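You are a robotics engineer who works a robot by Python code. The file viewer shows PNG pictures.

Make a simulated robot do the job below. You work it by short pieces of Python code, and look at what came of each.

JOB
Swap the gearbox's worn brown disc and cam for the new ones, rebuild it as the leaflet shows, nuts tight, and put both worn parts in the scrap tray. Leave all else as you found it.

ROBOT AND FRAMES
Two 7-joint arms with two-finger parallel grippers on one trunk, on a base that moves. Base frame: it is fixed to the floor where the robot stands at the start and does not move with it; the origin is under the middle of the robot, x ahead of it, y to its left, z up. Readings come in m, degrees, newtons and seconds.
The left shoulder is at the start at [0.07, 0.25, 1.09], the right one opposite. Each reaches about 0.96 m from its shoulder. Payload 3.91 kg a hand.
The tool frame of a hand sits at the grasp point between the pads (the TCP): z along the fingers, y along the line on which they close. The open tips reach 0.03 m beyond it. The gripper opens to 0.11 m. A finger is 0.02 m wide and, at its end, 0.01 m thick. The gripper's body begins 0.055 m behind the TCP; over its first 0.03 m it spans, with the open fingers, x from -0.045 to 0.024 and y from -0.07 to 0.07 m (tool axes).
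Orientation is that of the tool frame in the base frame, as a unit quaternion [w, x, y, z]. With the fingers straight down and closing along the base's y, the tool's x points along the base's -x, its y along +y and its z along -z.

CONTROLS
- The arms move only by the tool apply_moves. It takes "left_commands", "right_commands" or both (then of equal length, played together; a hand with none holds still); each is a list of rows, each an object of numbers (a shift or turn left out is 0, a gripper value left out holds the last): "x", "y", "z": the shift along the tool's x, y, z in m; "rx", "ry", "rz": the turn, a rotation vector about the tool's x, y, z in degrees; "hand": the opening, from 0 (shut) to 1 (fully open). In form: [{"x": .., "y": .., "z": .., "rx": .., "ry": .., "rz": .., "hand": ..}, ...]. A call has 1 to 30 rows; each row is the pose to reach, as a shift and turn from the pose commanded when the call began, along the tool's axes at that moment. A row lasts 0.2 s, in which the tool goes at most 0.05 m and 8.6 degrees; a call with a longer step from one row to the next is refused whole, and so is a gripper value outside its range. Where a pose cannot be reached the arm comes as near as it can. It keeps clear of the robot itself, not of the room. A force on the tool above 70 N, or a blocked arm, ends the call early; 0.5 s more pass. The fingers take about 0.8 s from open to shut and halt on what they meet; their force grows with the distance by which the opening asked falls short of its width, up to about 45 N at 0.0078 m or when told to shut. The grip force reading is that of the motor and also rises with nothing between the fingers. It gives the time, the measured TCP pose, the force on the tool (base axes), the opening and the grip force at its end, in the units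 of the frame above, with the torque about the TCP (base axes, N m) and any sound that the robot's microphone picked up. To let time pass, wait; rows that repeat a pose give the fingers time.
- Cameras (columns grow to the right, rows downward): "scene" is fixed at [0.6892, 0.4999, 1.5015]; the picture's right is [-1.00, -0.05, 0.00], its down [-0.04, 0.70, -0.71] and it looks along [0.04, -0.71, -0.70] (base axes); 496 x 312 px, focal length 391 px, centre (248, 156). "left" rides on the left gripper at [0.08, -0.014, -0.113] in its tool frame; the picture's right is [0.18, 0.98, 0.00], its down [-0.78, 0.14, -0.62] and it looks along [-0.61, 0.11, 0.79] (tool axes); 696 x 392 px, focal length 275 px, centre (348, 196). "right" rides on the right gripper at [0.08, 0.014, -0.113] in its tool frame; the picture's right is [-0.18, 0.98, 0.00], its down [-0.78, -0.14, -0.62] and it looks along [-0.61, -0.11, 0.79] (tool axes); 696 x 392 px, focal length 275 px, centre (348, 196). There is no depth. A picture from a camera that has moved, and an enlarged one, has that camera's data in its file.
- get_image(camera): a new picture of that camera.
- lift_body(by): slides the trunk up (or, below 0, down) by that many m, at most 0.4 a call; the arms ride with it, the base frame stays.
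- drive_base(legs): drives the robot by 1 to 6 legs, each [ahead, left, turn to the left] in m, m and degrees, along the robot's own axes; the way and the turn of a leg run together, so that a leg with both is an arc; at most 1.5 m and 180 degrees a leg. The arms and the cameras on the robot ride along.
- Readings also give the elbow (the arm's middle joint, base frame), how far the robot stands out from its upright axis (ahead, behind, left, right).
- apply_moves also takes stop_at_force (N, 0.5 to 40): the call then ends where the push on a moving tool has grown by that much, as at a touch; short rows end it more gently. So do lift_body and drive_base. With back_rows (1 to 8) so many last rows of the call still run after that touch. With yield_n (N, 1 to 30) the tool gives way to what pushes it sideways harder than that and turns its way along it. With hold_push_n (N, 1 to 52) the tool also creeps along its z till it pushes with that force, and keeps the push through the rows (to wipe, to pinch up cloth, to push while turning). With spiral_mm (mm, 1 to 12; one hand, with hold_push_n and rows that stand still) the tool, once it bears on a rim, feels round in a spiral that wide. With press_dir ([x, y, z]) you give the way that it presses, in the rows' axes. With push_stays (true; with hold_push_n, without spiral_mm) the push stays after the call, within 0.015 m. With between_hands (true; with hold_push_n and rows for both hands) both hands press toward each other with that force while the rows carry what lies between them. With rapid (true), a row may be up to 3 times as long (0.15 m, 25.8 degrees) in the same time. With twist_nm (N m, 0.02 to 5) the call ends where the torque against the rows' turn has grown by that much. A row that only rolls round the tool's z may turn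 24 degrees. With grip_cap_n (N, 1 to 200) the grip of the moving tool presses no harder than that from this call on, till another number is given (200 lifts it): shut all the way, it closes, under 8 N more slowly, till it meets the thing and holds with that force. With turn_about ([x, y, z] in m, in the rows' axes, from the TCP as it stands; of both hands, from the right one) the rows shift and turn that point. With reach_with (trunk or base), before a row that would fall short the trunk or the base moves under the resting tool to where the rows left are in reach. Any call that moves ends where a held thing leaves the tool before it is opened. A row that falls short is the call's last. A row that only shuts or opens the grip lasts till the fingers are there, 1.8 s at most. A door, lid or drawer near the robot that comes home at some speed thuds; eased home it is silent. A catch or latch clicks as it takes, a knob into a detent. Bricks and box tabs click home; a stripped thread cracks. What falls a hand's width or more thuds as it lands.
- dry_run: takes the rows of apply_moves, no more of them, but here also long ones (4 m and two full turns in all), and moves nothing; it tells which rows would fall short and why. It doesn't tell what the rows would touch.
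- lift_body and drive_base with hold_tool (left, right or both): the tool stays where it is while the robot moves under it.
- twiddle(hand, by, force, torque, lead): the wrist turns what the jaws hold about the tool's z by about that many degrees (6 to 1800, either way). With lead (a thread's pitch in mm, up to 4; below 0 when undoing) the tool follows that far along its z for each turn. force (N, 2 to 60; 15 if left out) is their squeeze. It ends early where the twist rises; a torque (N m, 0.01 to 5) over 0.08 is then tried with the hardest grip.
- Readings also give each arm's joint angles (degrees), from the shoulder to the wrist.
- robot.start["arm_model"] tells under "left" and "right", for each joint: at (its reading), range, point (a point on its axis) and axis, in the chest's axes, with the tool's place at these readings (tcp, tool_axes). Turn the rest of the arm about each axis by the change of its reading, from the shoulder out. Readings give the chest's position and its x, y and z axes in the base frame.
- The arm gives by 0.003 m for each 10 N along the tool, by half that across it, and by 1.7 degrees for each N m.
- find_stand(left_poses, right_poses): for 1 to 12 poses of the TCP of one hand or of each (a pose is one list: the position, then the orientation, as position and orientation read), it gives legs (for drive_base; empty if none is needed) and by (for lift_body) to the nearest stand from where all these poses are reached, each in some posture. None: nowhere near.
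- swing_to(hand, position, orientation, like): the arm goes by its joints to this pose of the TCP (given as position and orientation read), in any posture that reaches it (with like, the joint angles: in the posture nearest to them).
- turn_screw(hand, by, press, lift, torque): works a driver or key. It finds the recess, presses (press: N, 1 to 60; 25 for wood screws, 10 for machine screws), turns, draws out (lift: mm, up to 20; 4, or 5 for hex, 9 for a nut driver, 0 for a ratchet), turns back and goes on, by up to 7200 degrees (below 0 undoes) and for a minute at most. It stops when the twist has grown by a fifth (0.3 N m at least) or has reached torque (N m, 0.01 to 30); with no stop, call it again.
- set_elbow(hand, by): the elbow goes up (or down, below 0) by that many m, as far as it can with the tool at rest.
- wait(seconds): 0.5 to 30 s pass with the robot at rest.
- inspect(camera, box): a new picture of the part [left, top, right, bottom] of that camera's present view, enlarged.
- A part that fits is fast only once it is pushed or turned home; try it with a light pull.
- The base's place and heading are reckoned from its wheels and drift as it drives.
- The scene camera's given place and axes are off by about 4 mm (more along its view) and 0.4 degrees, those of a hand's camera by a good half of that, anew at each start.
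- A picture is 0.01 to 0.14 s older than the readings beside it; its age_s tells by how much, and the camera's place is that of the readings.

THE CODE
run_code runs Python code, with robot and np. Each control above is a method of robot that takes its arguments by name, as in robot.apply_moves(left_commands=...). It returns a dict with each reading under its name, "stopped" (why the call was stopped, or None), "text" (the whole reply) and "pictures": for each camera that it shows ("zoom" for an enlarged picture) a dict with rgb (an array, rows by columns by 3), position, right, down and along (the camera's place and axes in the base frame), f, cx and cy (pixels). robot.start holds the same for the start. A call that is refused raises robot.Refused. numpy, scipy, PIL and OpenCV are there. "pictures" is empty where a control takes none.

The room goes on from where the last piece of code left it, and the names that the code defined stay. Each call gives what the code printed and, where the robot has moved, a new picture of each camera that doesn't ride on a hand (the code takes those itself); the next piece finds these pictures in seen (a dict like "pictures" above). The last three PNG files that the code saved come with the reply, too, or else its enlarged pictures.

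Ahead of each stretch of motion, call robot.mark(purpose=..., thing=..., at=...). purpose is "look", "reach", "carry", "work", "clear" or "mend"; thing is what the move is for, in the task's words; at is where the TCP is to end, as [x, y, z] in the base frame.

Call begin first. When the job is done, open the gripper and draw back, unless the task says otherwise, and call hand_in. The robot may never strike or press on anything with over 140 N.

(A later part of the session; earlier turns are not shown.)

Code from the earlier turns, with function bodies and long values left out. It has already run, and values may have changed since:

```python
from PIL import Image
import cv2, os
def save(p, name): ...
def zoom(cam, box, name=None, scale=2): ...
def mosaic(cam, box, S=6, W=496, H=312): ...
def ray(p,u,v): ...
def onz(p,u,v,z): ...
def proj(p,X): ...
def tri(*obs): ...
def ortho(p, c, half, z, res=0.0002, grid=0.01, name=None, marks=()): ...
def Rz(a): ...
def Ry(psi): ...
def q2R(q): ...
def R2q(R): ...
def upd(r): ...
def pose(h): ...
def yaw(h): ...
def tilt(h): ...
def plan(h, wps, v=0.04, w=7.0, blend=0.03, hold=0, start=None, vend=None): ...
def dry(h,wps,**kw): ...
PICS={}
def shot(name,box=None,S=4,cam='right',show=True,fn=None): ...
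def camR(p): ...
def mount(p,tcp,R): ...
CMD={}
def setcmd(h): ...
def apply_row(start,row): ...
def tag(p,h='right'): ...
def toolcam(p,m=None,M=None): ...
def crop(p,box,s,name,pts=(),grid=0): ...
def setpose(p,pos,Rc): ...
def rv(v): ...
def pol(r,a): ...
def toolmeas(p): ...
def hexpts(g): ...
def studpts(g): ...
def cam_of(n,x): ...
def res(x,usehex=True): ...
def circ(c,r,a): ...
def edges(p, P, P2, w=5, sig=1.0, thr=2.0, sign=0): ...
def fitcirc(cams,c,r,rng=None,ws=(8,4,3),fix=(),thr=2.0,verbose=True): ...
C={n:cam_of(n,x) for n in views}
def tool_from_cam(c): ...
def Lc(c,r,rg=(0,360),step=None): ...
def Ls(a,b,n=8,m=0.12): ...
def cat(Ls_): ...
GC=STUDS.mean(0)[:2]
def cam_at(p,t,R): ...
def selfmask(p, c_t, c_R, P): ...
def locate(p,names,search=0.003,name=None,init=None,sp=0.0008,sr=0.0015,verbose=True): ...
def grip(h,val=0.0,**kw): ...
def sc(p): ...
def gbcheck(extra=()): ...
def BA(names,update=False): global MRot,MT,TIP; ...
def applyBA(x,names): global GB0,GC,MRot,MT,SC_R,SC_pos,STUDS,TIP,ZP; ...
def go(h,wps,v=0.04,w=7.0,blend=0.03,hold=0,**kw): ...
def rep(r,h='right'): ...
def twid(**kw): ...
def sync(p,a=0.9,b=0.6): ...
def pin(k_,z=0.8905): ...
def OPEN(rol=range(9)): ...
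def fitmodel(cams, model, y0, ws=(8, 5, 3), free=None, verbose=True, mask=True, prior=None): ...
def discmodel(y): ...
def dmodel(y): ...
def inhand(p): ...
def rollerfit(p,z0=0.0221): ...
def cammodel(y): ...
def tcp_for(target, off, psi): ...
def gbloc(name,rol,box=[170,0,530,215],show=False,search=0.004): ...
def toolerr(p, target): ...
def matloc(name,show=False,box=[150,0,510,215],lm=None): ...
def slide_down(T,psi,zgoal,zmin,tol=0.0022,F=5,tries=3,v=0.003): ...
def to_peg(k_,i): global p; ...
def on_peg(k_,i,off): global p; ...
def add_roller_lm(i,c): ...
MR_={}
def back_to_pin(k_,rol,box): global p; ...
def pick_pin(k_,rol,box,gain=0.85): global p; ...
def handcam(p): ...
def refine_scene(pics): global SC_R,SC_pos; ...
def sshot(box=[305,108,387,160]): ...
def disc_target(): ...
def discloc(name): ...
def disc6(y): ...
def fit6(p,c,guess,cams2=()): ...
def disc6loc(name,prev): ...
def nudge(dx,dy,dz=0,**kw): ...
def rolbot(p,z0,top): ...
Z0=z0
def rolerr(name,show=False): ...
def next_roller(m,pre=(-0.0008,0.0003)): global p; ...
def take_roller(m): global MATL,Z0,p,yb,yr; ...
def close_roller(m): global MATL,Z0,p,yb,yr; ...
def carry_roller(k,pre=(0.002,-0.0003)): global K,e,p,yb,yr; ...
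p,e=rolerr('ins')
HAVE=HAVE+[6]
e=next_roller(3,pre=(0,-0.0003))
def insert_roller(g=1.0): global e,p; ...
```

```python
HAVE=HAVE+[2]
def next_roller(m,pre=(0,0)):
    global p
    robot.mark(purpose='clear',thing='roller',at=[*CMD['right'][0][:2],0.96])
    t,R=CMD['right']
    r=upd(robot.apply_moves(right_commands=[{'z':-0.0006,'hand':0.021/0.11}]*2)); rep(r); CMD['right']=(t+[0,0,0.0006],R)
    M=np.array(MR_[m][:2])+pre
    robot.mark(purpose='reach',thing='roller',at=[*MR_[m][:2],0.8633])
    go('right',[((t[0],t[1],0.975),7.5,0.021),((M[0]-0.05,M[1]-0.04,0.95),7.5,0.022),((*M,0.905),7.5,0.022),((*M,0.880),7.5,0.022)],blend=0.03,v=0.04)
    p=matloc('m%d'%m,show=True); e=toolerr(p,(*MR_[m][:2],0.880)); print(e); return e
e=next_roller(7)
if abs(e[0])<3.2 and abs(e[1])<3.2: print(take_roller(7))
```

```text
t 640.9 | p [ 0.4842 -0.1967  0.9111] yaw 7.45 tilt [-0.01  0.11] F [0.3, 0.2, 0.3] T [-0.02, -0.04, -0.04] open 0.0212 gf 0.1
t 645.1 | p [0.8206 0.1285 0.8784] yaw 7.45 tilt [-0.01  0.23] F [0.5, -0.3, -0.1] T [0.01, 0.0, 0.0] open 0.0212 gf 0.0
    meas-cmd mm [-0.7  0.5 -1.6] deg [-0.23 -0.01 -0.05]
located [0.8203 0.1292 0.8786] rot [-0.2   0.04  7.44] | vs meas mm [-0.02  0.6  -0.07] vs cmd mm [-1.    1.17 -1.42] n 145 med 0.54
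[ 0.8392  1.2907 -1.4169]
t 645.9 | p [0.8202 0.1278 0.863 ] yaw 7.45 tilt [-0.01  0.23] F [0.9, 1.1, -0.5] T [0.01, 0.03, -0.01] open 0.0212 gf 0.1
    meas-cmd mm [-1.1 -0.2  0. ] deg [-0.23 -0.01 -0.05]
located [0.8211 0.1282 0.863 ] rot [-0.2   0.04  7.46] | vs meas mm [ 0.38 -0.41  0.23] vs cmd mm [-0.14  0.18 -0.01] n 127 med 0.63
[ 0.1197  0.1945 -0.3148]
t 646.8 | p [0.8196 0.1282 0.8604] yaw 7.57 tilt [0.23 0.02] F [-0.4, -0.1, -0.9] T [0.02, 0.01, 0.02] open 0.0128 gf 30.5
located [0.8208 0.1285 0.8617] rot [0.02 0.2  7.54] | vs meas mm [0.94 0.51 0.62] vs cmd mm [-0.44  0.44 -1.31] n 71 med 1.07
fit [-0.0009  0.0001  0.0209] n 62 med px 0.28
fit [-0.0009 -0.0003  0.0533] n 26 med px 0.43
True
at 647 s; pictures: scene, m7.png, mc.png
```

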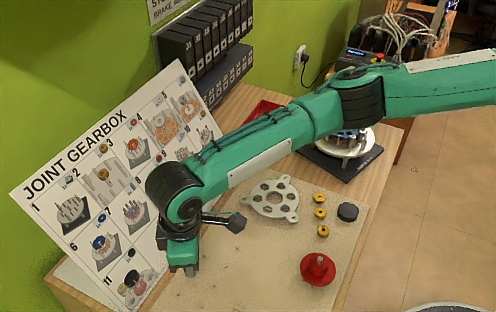

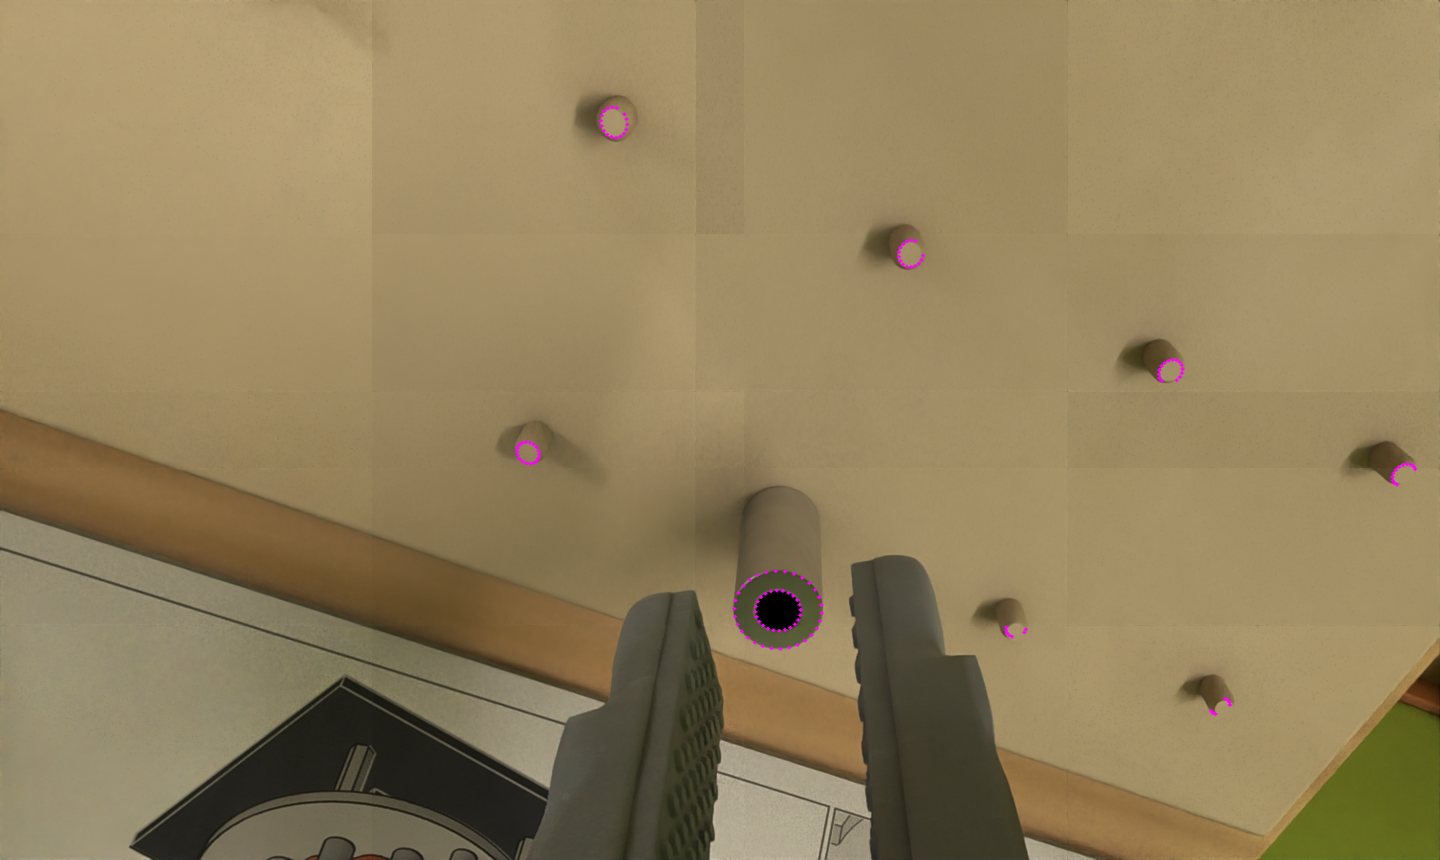

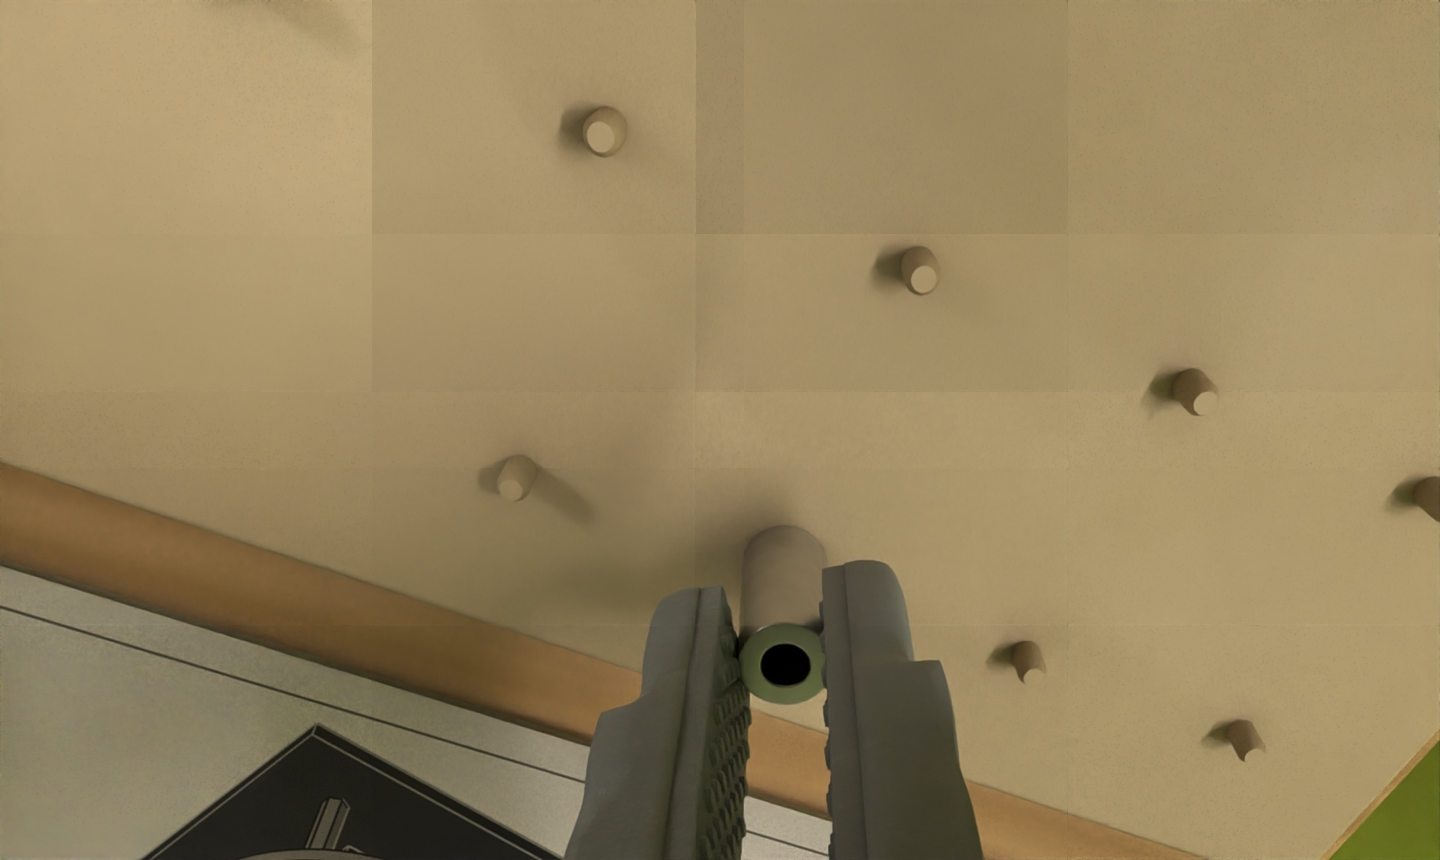

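```python
carry_roller(1,pre=(0.002,-0.0007))
```

```text
t 651.1 | p [ 0.5158 -0.1966  0.9473] yaw 7.57 tilt [ 0.01 -0.11] F [-1.7, -0.1, -0.2] T [0.01, 0.0, 0.01] open 0.0128 gf 30.0
    meas-cmd mm [-2.3  1.   0.5] deg [0.11 0.01 0.07]
located [ 0.5164 -0.1979  0.9474] rot [ 0.11 -0.02  7.55] | vs meas mm [-0.63 -1.   -0.31] vs cmd mm [-1.74 -0.27  0.59] n 540 med 0.48
fit [-0.001   0.0001  0.0209] n 61 med px 0.29
fit [-0.0011 -0.0002  0.0533] n 24 med px 0.23
bottom err mm [ 0.53 -0.7   3.59] top [ 0.3  -0.52 35.99]
at 651 s; pictures: scene, i1.png
```

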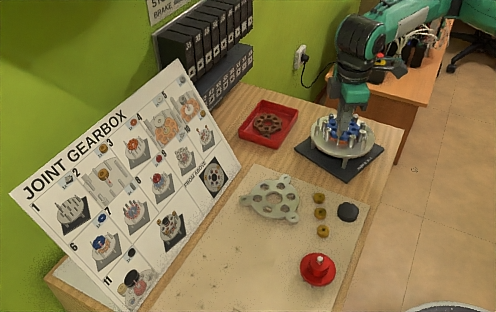

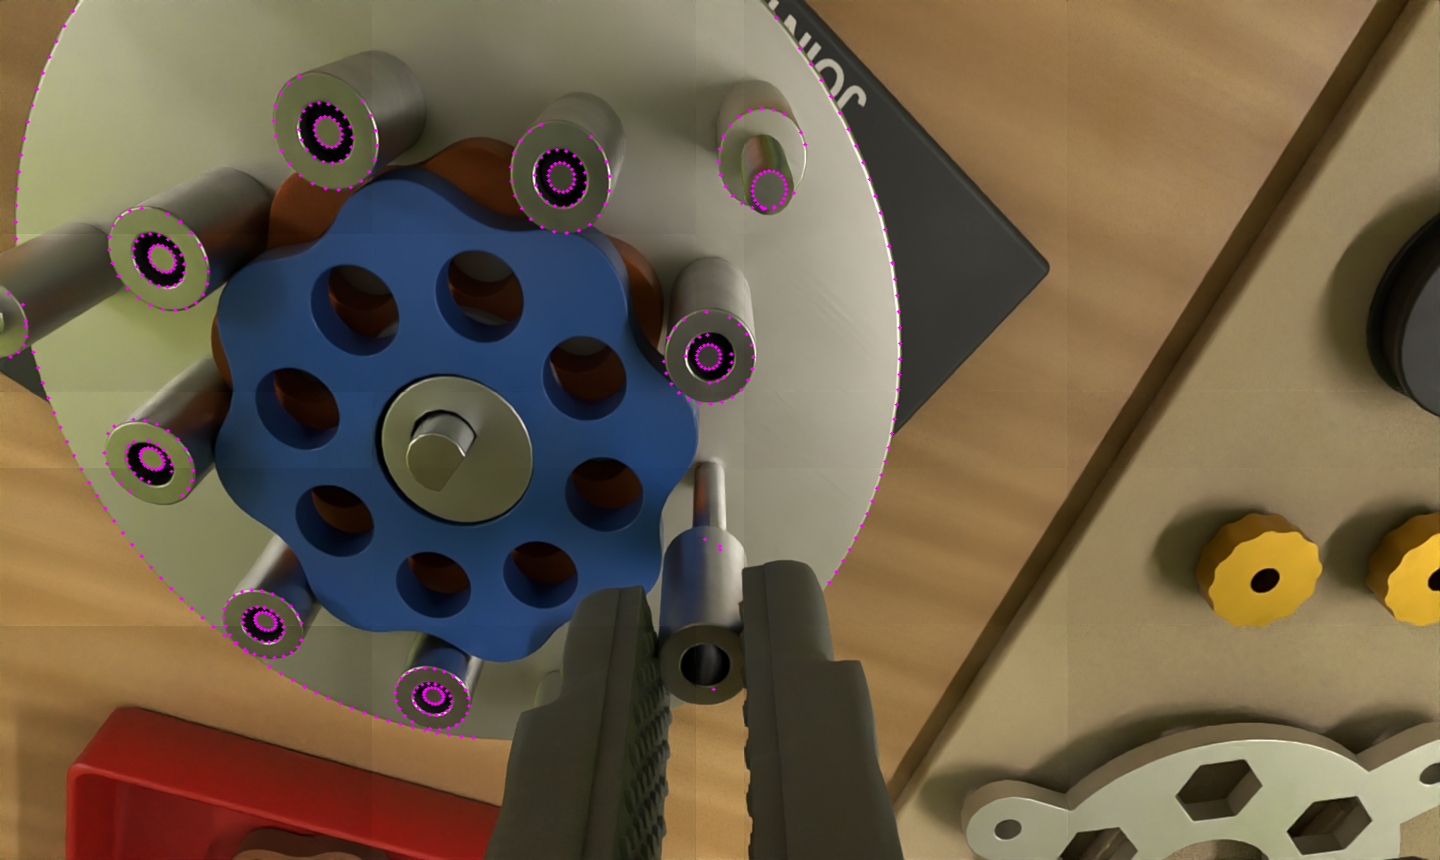

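```python
e=np.array([0.3,-1.0,e[2]]); insert_roller(1.0)
```

```text
t 653.7 | p [ 0.5176 -0.1967  0.9119] yaw 7.57 tilt [0.11 0.01] F [-1.8, -2.9, 3.5] T [-0.09, 0.09, -0.01] open 0.0128 gf 30.1
    meas-cmd mm [-0.2 -0.1 -1. ] deg [-0.01  0.11  0.07]
located [ 0.5162 -0.1968  0.9122] rot [0.01 0.1  7.56] | vs meas mm [-1.24 -0.03 -0.21] vs cmd mm [-1.64 -0.15 -0.76] n 487 med 0.49
bottom err mm [  0.21   0.32 -31.69]
fit [-0.0009  0.0001  0.0209] n 62 med px 0.26
at 654 s; pictures: scene, ins.png
```

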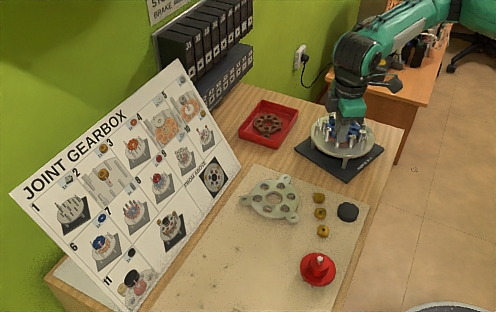

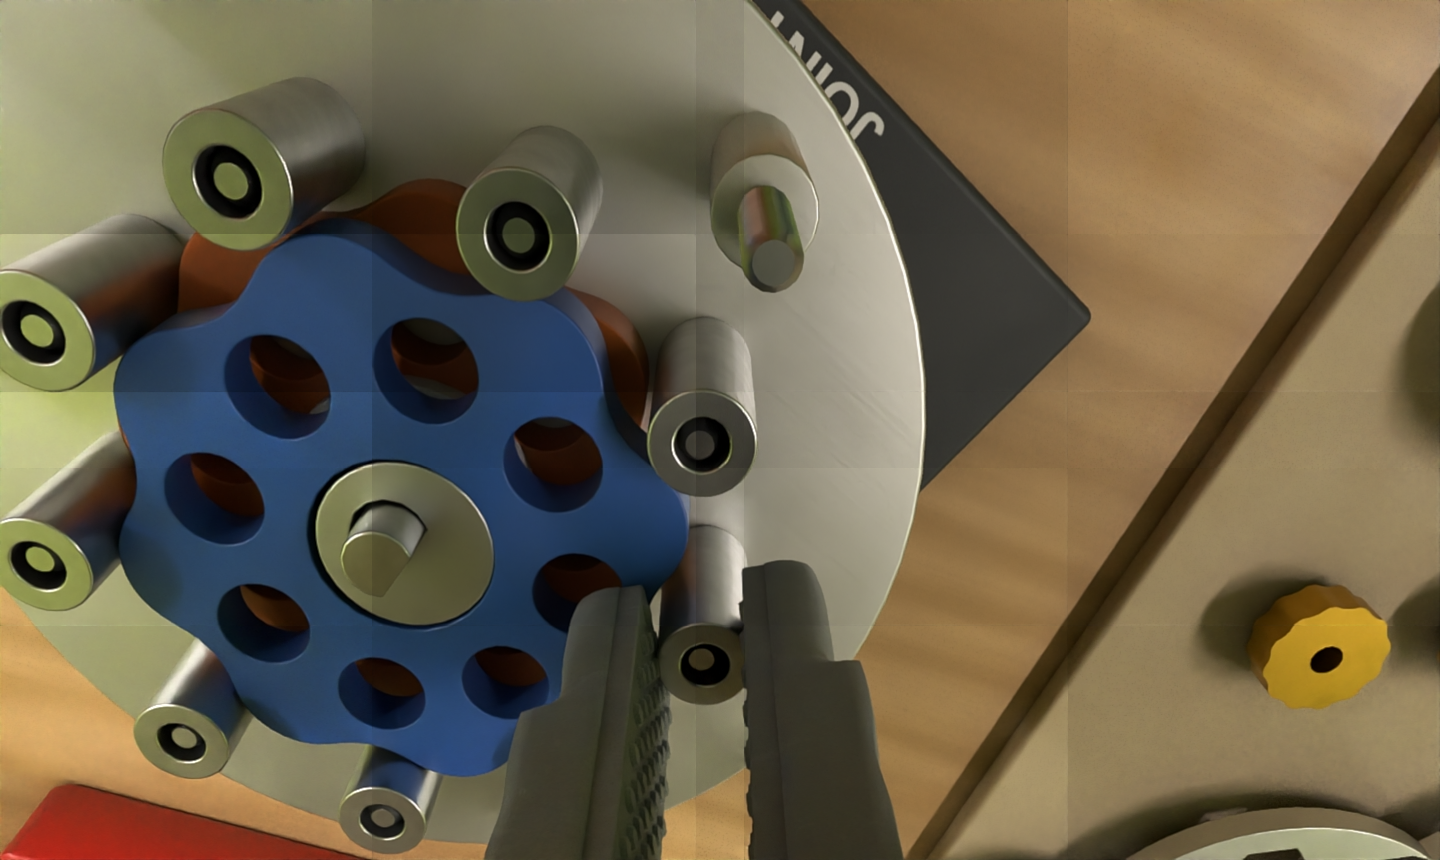

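```python
HAVE=list(range(9))
robot.mark(purpose='clear',thing='roller',at=[*CMD['right'][0][:2],0.96])
t,R=CMD['right']
r=upd(robot.apply_moves(right_commands=[{'z':-0.0015,'hand':0.021/0.11}]*2)); rep(r); CMD['right']=(t+[0,0,0.0015],R)
p=gbloc('all9',HAVE,[150,0,450,215],search=0.0025)
y=fit6(p,C['all9'],[[0.5016,-0.2378,0.8826,3.6,0,0]]); D6=y
m=sshot([290,240,346,296]); 
yc=fitmodel([m],lambda y:cat([Lc((y[0],y[1],y[2]),0.0328,rg=(20,170)),Lc((y[0],y[1],y[2]+0.0222),0.0175),Lc((y[0],y[1],y[2]+0.0335),0.0047)]),[0.583,0.118,0.8373],free=[0,1],ws=(12,6,3),mask=False)
crop(m,(0,0,m['rgb'].shape[1],m['rgb'].shape[0]),2,'carr.png',proj(m,cat([Lc(yc,0.0328),Lc(yc+[0,0,0.0222],0.0175),Lc(yc+[0,0,0.0335],0.0047)])[0]))
save(p,'all9.png')
print([k for k in PICS])
```

```text
t 654.7 | p [ 0.5164 -0.1961  0.912 ] yaw 7.57 tilt [-0.34 -0.02] F [0.2, -0.1, -0.3] T [-0.02, 0.01, -0.01] open 0.0207 gf 0.0
located [ 0.517  -0.1959  0.9133] rot [ 0.03 -0.33  7.57] | vs meas mm [-0.32  0.11  0.51] vs cmd mm [-0.84  0.67 -1.09] n 548 med 0.48
(np.int64(266), array([ 0.5013, -0.2388,  0.8825,  3.1072, -0.2034,  0.0919]))
fit [0.583  0.1193 0.8373] n 176 med px 0.52
['s1', 'r1', 'r2', 's2', 'ml', 'r3', 'r4', 'r5', 'k1', 'n1', 'n2', 'n3', 'n4', 'n5', 'm1', 'm1b', 'n6', 'n7', 'n8', 'n9', 'm2b', 'n10', 'n11', 'n12', 'm3b', 'c1', 'c2', 'c3', 'c4', 'c5', 's3', 'd1', 'd2', 'd3', 'd4', 's4', 'd5', 'd6', 'd7', 'd8', 's5', 's6', 'e1', 'e2', 'e3', 'e4', 'g1', 'g2', 'e5', 'e1_a', 'g1_a', 'g1_b', 'e7_h', 'e7_a', 'g7_a', 'g7_b', 'e6_h', 'e6_a', 'g6_a', 'g6_b', 'w1', 'w2', 'w3', 'w4', 't1', 'w5', 's7', 'w6', 'w7', 'w8', 't2', 'h1', 'h2', 'h3', 'h4', 'h4z', 'h5', 'h6', 'h7', 'b1', 'b2', 'b3', 'b4', 'b5', 'b6', 'b7', 'b8', 'b9', 'b10', 'b11', 'b12', 'd_seated', 'd_free', 'm1c', 'i7', 'i7b', 'i7c', 'i7d',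 'm2', 'm2c', 'i6', 'i6b', 'i6c', 'ins', 'm3', 'm3c', 'i2', 'm7', 'm7b', 'm7c', 'i1', 'all9']
at 655 s; pictures: scene, carr.png, all9.png
```

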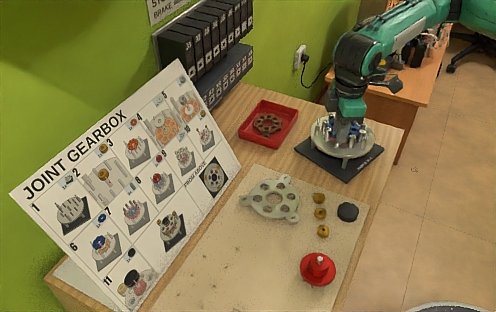

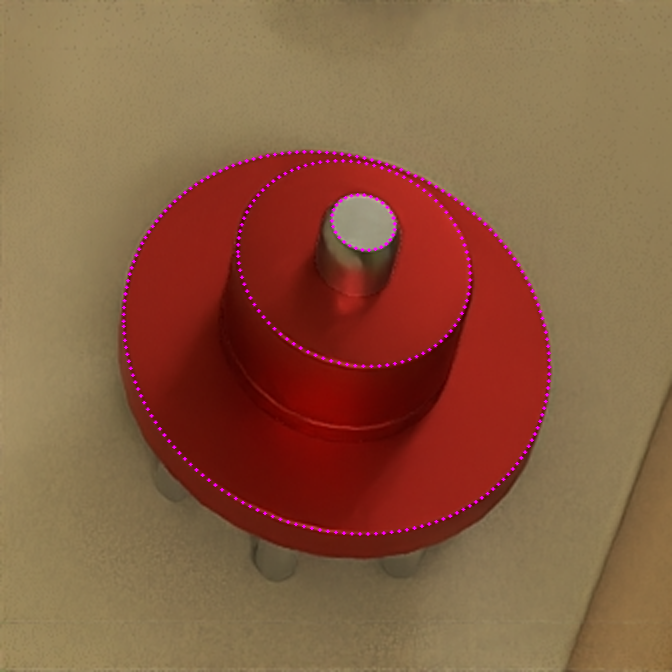

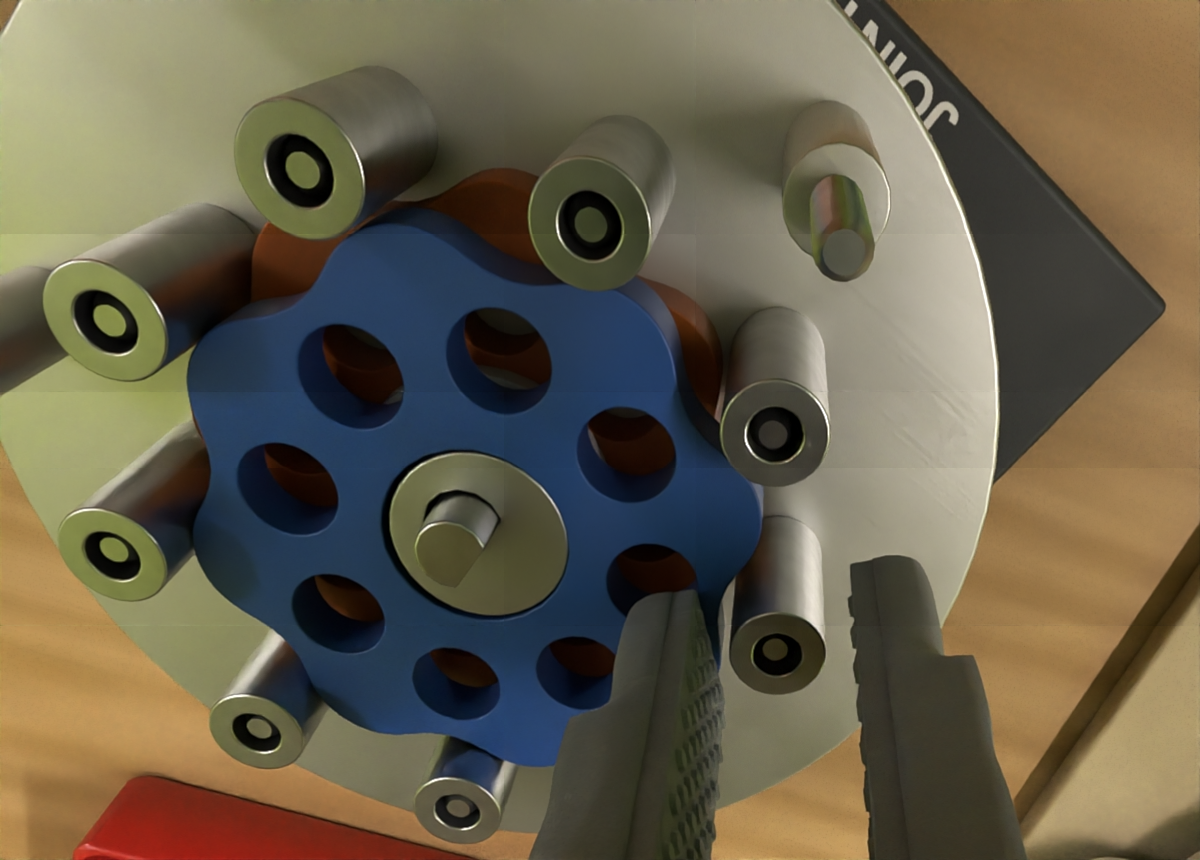

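```python
CA=np.array([0.583,0.119])
t,R=CMD['right']
robot.mark(purpose='reach',thing='red carrier',at=[*CA,0.8906])
go('right',[((t[0],t[1],0.97),7.5,0.021),((*CA,0.955),7.5,0.021),((*CA,0.908),7.5,0.021)],blend=0.03,v=0.04)
def carrm(y): return cat([Lc((y[0],y[1],y[2]),0.0328,rg=(90,270)),Lc((y[0],y[1],y[2]+0.0222),0.0175),Lc((y[0],y[1],y[2]+0.0335),0.0047)])
p=shot('ca1',[200,0,500,215],S=4,show=False); t,R=toolmeas(p); c=cam_at(p,t,R)
y=fitmodel([c],carrm,[*CA,0.8373],ws=(25,12,6,3))
print('tcp - carrier mm',((t-y)*1e3).round(2),'(goal z 53.3)')
crop(c,(0,0,c['rgb'].shape[1],c['rgb'].shape[0]),1,'ca1.png',proj(c,carrm(y)[0]))
```

```text
t 658.5 | p [0.581  0.1175 0.9077] yaw 7.45 tilt [-0.1  -0.24] F [-0.4, -1.2, 0.1] T [0.0, 0.0, 0.02] open 0.0207 gf 0.1
    meas-cmd mm [-2.  -1.5 -0.3] deg [ 0.24 -0.1  -0.05]
fit [0.5847 0.1174 0.8371] n 159 med px 0.62
tcp - carrier mm [-3.19 -0.08 71.52] (goal z 53.3)
at 658 s; pictures: scene, ca1.png
```

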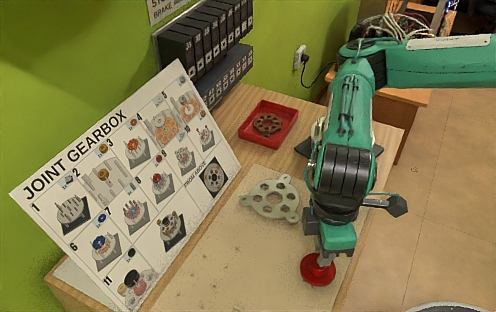

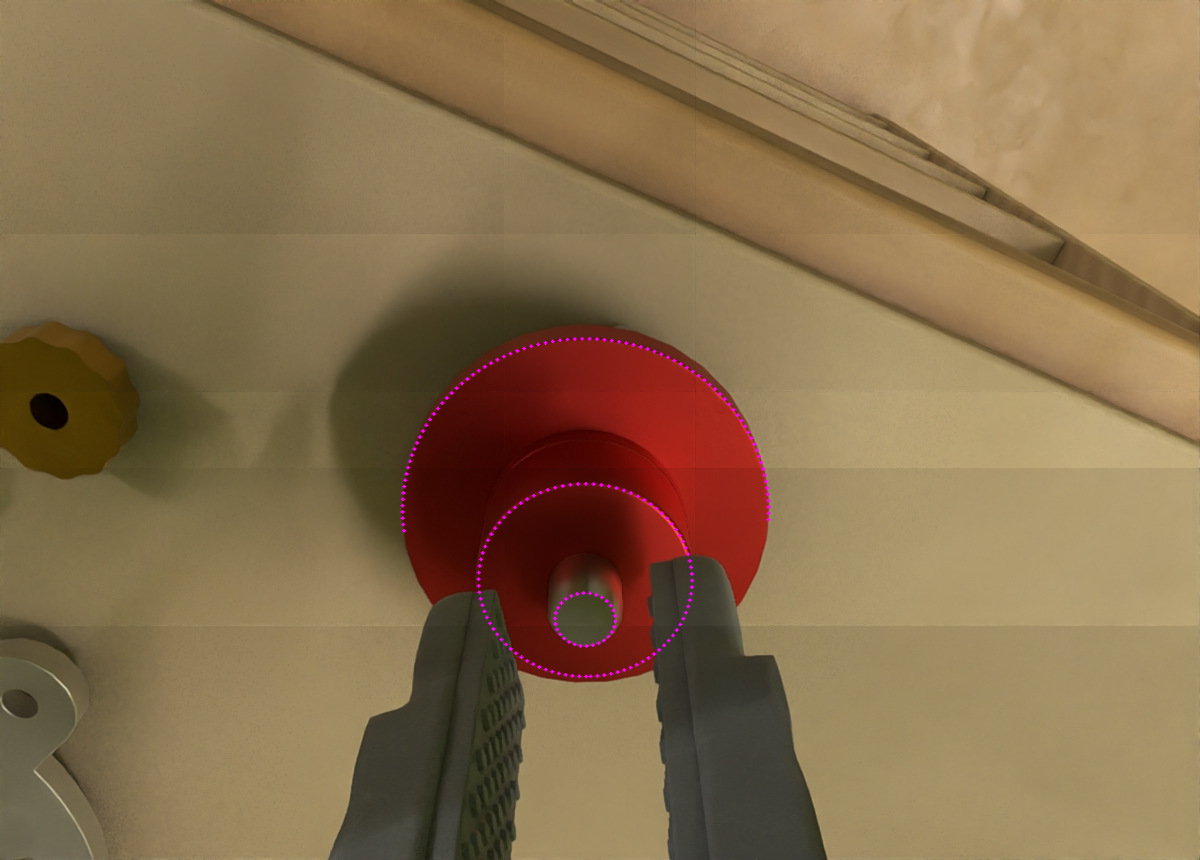

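```python
t,R=CMD['right']
go('right',[(t+np.array([0.0028,0.0,-0.0183]),R)],v=0.015)
def carrloc(name,y0=None):
    p=shot(name,[200,0,500,215],S=4,show=False); t,R=toolmeas(p); c=cam_at(p,t,R)
    y=fitmodel([c],carrm,y0 if y0 is not None else [t[0],t[1],t[2]-0.0533],ws=(20,10,5,3))
    print('tcp - carrier mm',((t-y)*1e3).round(2),'(goal z 53.3)')
    crop(c,(0,0,c['rgb'].shape[1],c['rgb'].shape[0]),1,name+'.png',proj(c,carrm(y)[0])); return p,y
p,y=carrloc('ca2')
```

```text
t 659.3 | p [0.5847 0.1182 0.889 ] yaw 7.57 tilt [-0.1  -0.24] F [-0.2, -0.6, 0.1] T [-0.02, 0.01, 0.01] open 0.0207 gf 0.1
    meas-cmd mm [-1.1 -0.8 -0.7] deg [ 0.24 -0.1   0.07]
fit [0.5853 0.1182 0.8361] n 151 med px 0.59
tcp - carrier mm [-0.29 -0.02 52.79] (goal z 53.3)
at 659 s; pictures: scene, ca2.png
```

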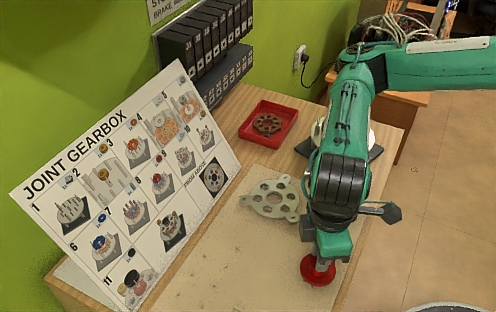

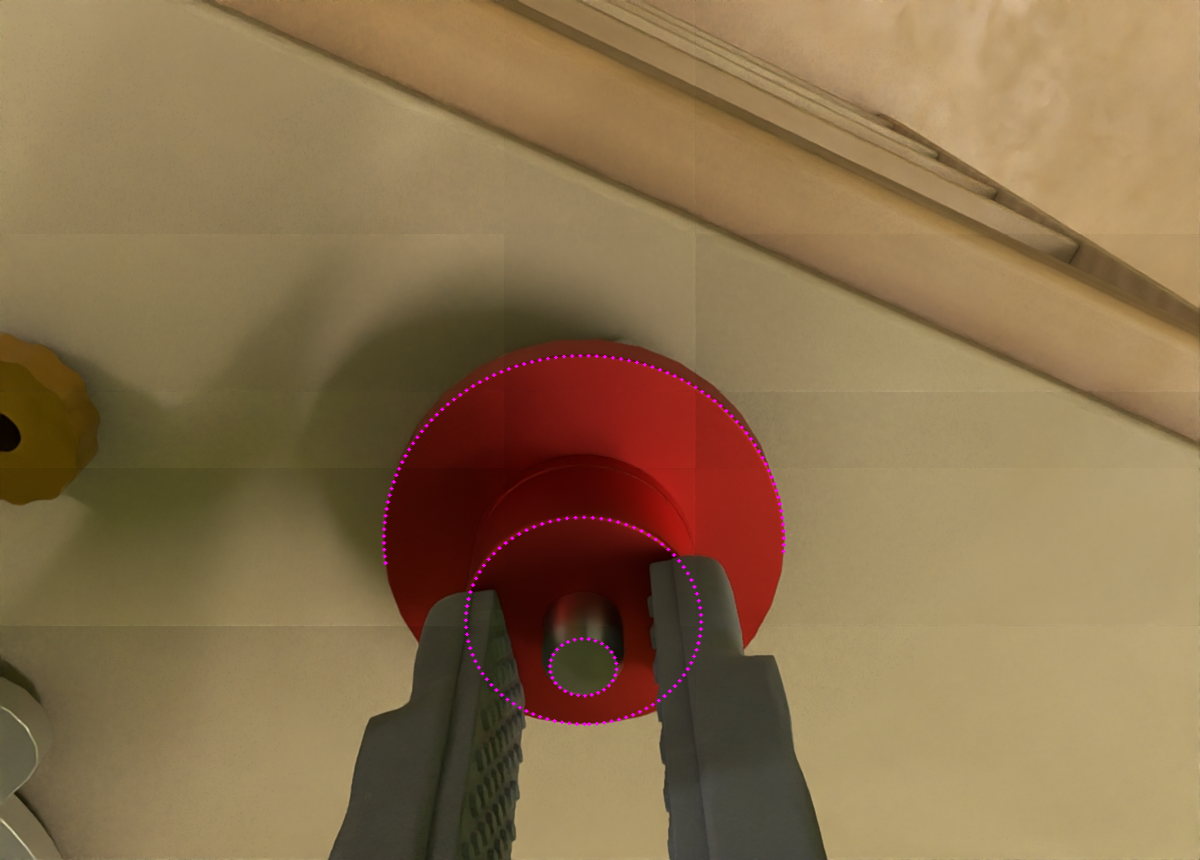

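```python
r=grip('right',0.0,grip_cap_n=200)
p,y=carrloc('ca3'); 
t,R=toolmeas(p); CAO=R.T@(y-t); print('flange top centre in tool',CAO)
m=sshot([298,262,340,296])
Image.fromarray(cv2.resize(m['rgb'].astype(np.uint8),None,fx=4,fy=4,interpolation=cv2.INTER_CUBIC)).save('pins.png'); print(m['rgb'].shape)
```

```text
t 659.9 | p [0.5848 0.1181 0.8891] yaw 7.57 tilt [-0.11 -0.12] F [0.0, 1.5, 2.7] T [-0.04, 0.01, -0.01] open 0.0108 gf 45.3
fit [0.5851 0.118  0.8371] n 137 med px 0.77
tcp - carrier mm [-0.06  0.03 51.92] (goal z 53.3)
flange top centre in tool [ 0.     -0.0001  0.0519]
Traceback (most recent call last):
  File "code130", line 4, in <module>
    m=sshot([298,262,340,296])
  File "code87", line 16, in sshot
    def sshot(box=[305,108,387,160]): return sc(mosaic('scene',box))
                                                ~~~~~~^^^^^^^^^^^^^
  File "code3", line 12, in mosaic
    z=robot.inspect(camera=cam,box=[float(xx),float(yy),float(xx+tw),float(yy+th)])['pictures']['zoom']
      ~~~~~~~~~~~~~^^^^^^^^^^^^^^^^^^^^^^^^^^^^^^^^^^^^^^^^^^^^^^^^^^^^^^^^^^^^^^^^
Refused: 314.0 is not a number from 0 to 312
at 660 s; pictures: scene, ca3.png
```

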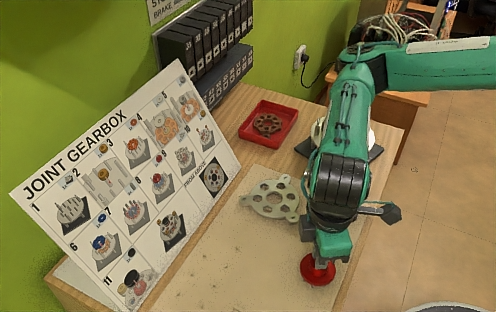

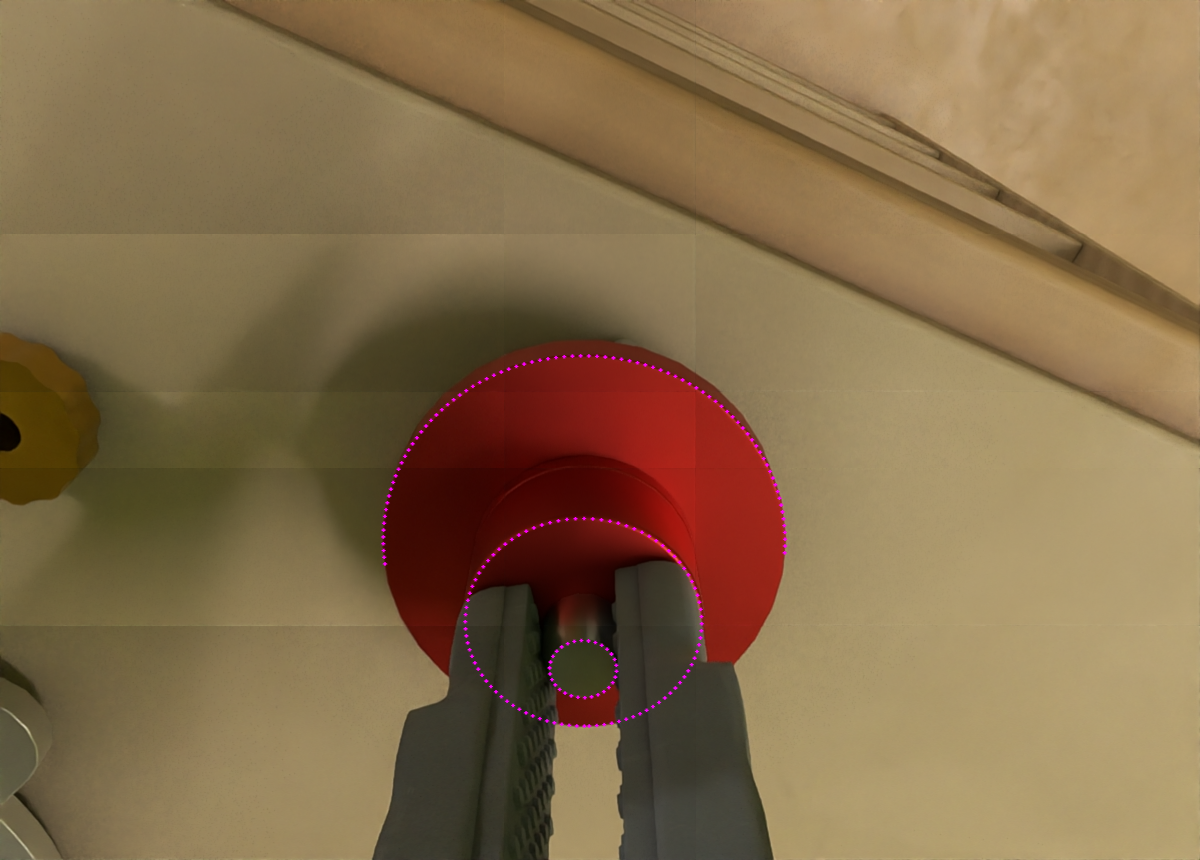

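```python
m=sshot([290,245,346,297]); PICS['cpins']=m
print(m['rgb'].shape)
yc=fitmodel([m],lambda y:cat([Lc((y[0],y[1],y[2]),0.0328,rg=(-10,190))]),[0.583,0.1193,0.8373],free=[0,1],ws=(8,5,3),mask=False)
def pinsm(y,ks=(0,1,2),z=(0.8105,0.8175),rp=0.003,cam=None):
    # silhouettes of the pins: y = x,y,angle,ring radius,pin radius
    L=[]
    for k_ in ks:
        c_=np.array([y[0],y[1],0])+pol(y[3],y[2]+45*k_); d=np.array(cam['position'])-c_; d[2]=0; d/=np.linalg.norm(d); n_=np.array([-d[1],d[0],0])
        for s in(-1,1): L.append(Ls(c_+s*y[4]*n_+[0,0,z[0]],c_+s*y[4]*n_+[0,0,z[1]],n=8))
    return cat(L)
P_=pinsm([yc[0],yc[1],26,0.0255,0.0033],cam=m)[0]
crop(m,(40,170,300,312),5,'pins.png',proj(m,P_))
```

```text
(312, 336, 3)
fit [0.5829 0.1188 0.8373] n 93 med px 0.53
at 660 s; pictures: pins.png
```

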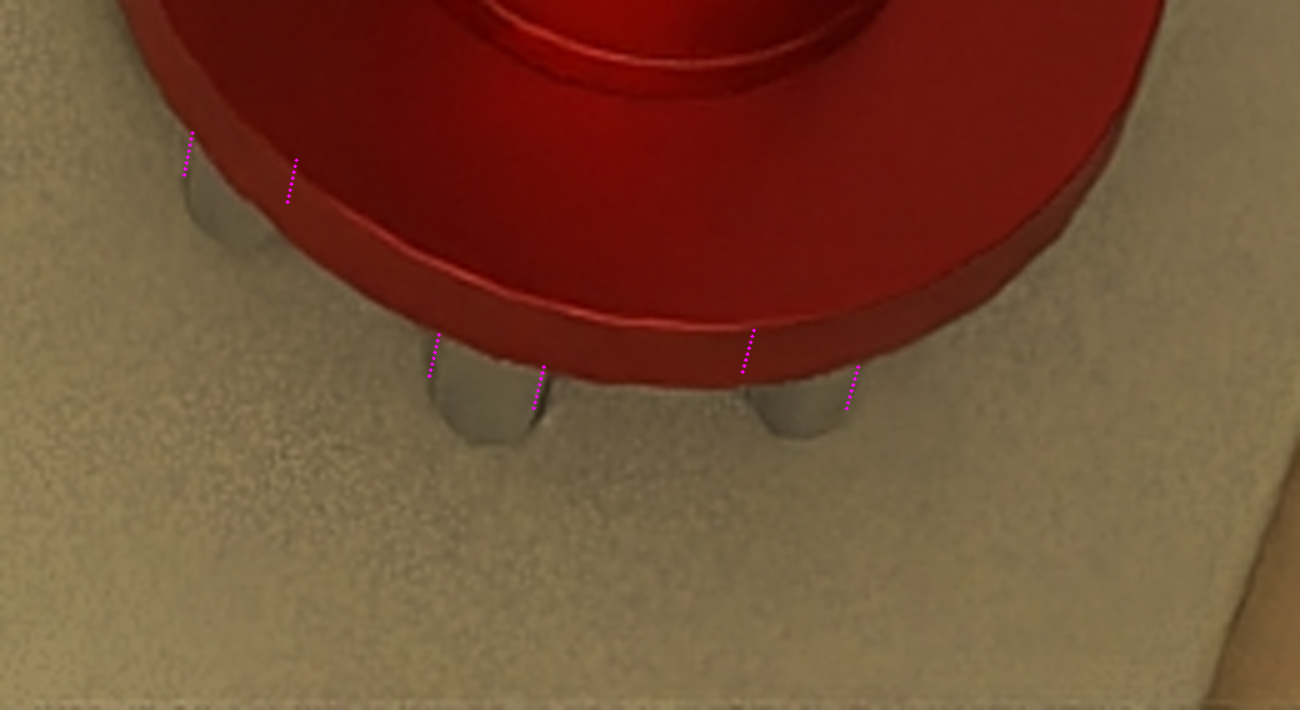

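```python
t,R=CMD['right']
robot.mark(purpose='carry',thing='red carrier',at=[*GC,0.9422])
T=np.array(GC)+[0.0016,-0.0005]
go('right',[((t[0],t[1],0.94),7.5),((0.55,-0.03,1.015),7.4),((*T,1.02),7.2),((*T,0.9675),7.2)],blend=0.03,v=0.035)
RIM=['plate','stud0','stud1','stud2','post0','post1','post2']+['%s%d'%(a,i) for a in('rol','pin') for i in (2,3,4,5,6)]
def carrhover(name,show=True):
    p=shot(name,[170,0,530,215],S=4,show=False); c=locate(p,RIM,search=0.003); C[name]=c; t,R=p['loc']
    y=fitmodel([c],carrm,t+R@CAO,ws=(8,5,3))
    print('carrier in tool',(R.T@(y-t)*1e3).round(2),'| flange err mm',((y-[*GC,0.8903])*1e3).round(2),'| by grip',((t+R@(CAO+[0,0,0.028])-[*GC,0.8827])*1e3).round(2))
    if show: crop(c,(0,0,c['rgb'].shape[1],c['rgb'].shape[0]),1,name+'.png',proj(c,np.r_[carrm(y)[0],p['obs'][0]]))
    return p,y
p,y=carrhover('ca4')
m=sshot(); PICS['cpins2']=m; crop(m,(60,0,430,300),3,'gb.png')
```

```text
t 664.3 | p [ 0.5005 -0.2378  0.966 ] yaw 7.11 tilt [-0.01  0.11] F [-0.8, 0.4, -1.5] T [0.03, 0.03, 0.03] open 0.0108 gf 45.1
    meas-cmd mm [-0.5  2.3 -1.5] deg [-0.11 -0.01 -0.09]
located [ 0.5004 -0.2383  0.9655] rot [ 0.08 -0.02  7.12] | vs meas mm [-0.53 -0.01 -0.68] vs cmd mm [-0.58  1.82 -2.05] n 474 med 0.48
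fit [ 0.5006 -0.2381  0.9133] n 121 med px 0.50
carrier in tool [-0.2  0.1 52.2] | flange err mm [ 1.22  1.52 22.95] | by grip [1.02 1.31 2.83]
at 664 s; pictures: scene, ca4.png, gb.png
```

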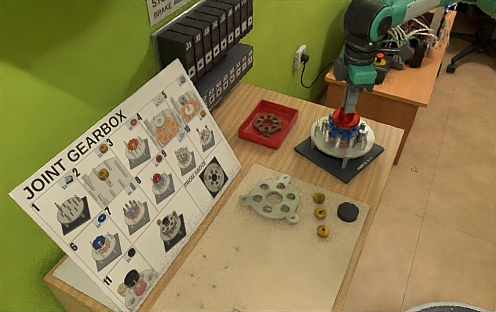

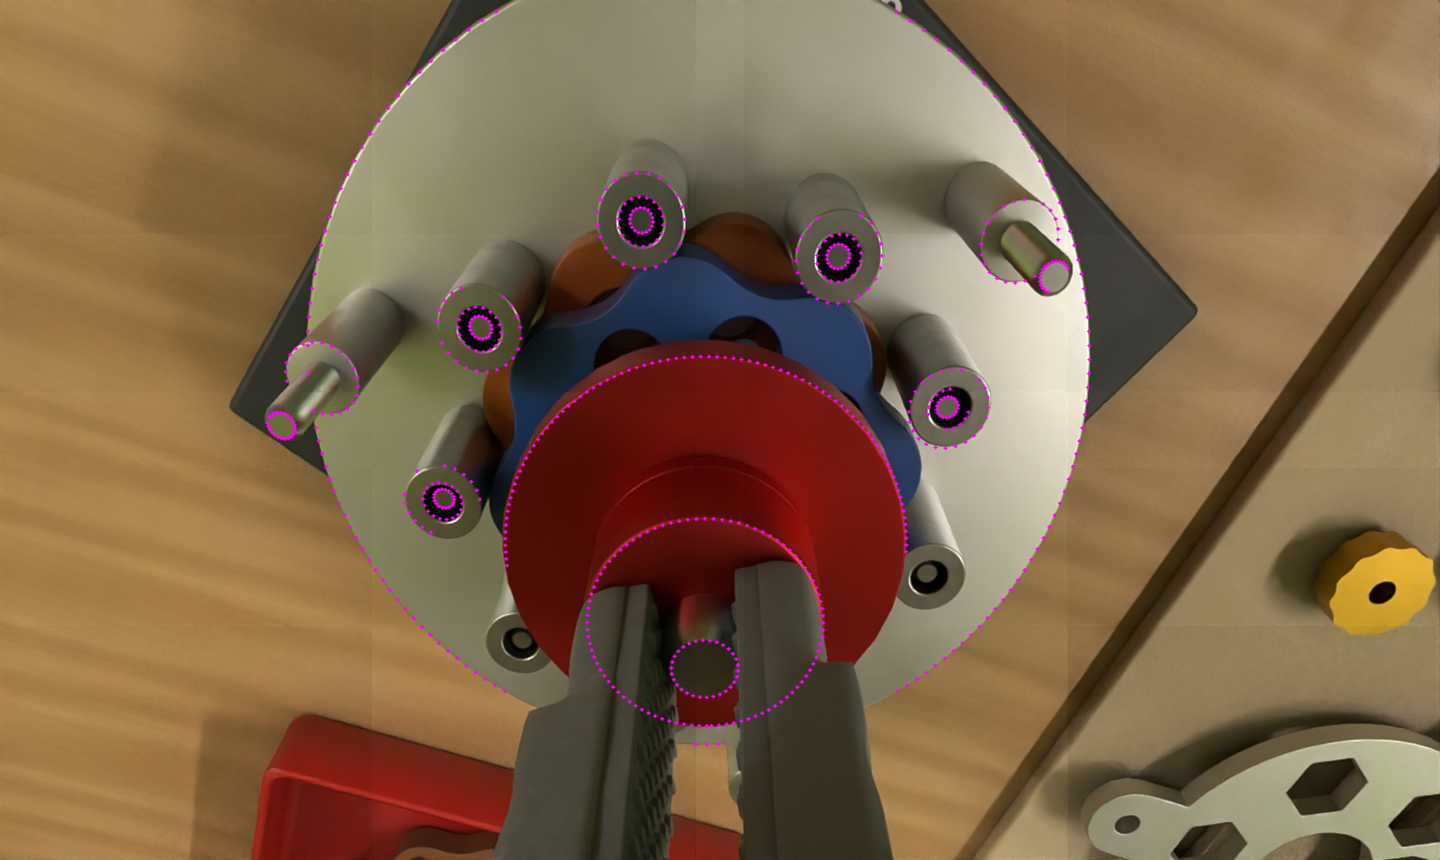

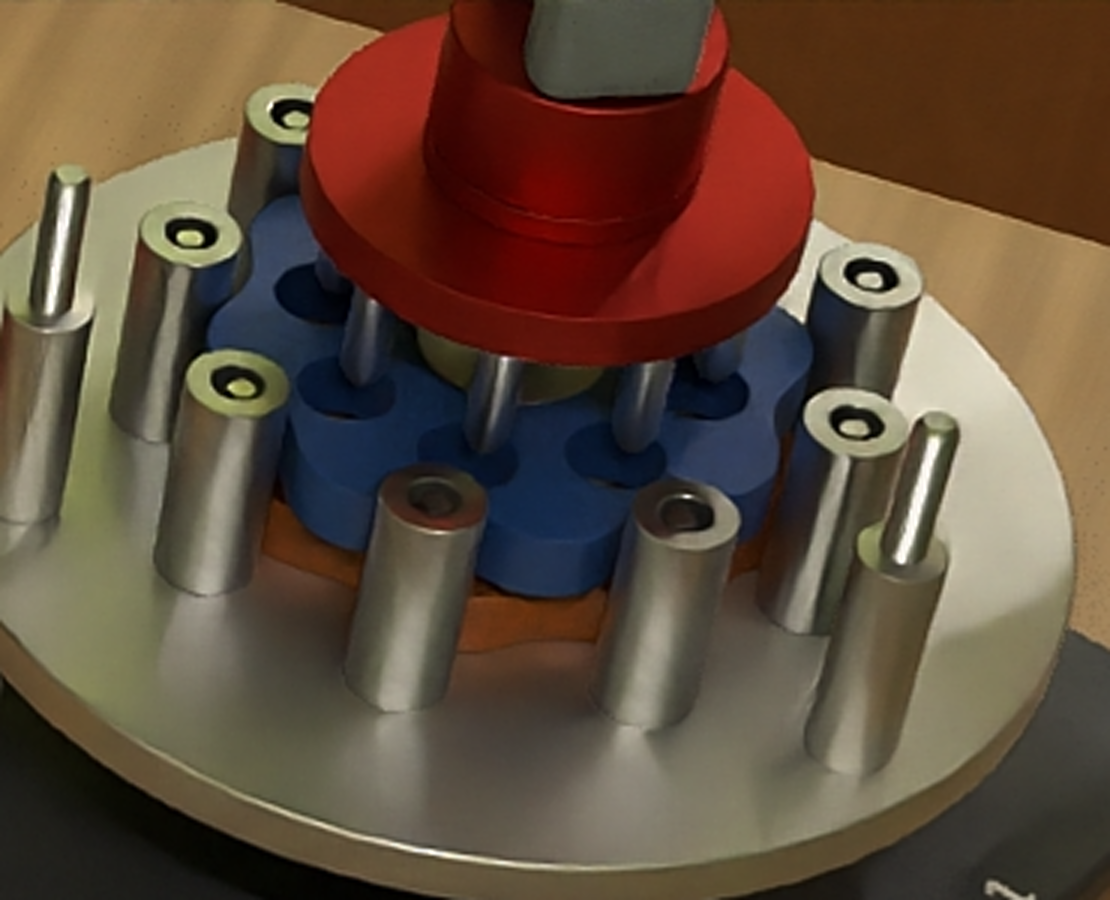

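```python
nudge(-1.3,-1.6,-10.5,v=0.005,stop_at_force=6)
p,y=carrhover('ca5')
m=sshot(); PICS['cpins3']=m; crop(m,(60,0,430,300),3,'gb.png')
```

```text
t 665.6 | p [ 0.4984 -0.2418  0.9563] yaw 7.11 tilt [-0. -0.] F [0.9, 1.4, -1.2] T [0.03, -0.07, 0.0] open 0.0108 gf 45.4
    meas-cmd mm [-1.3 -0.1 -0.7] deg [ 0.   -0.   -0.09]
located [ 0.4981 -0.2409  0.956 ] rot [ 0.13 -0.01  7.09] | vs meas mm [-0.43  0.99  0.  ] vs cmd mm [-1.57  0.82 -1.  ] n 481 med 0.47
fit [ 0.4983 -0.2406  0.9038] n 118 med px 0.44
carrier in tool [-0.2   0.11 52.25] | flange err mm [-1.08 -1.03 13.45] | by grip [-1.28 -1.23 -6.62]
at 666 s; pictures: scene, ca5.png, gb.png
```

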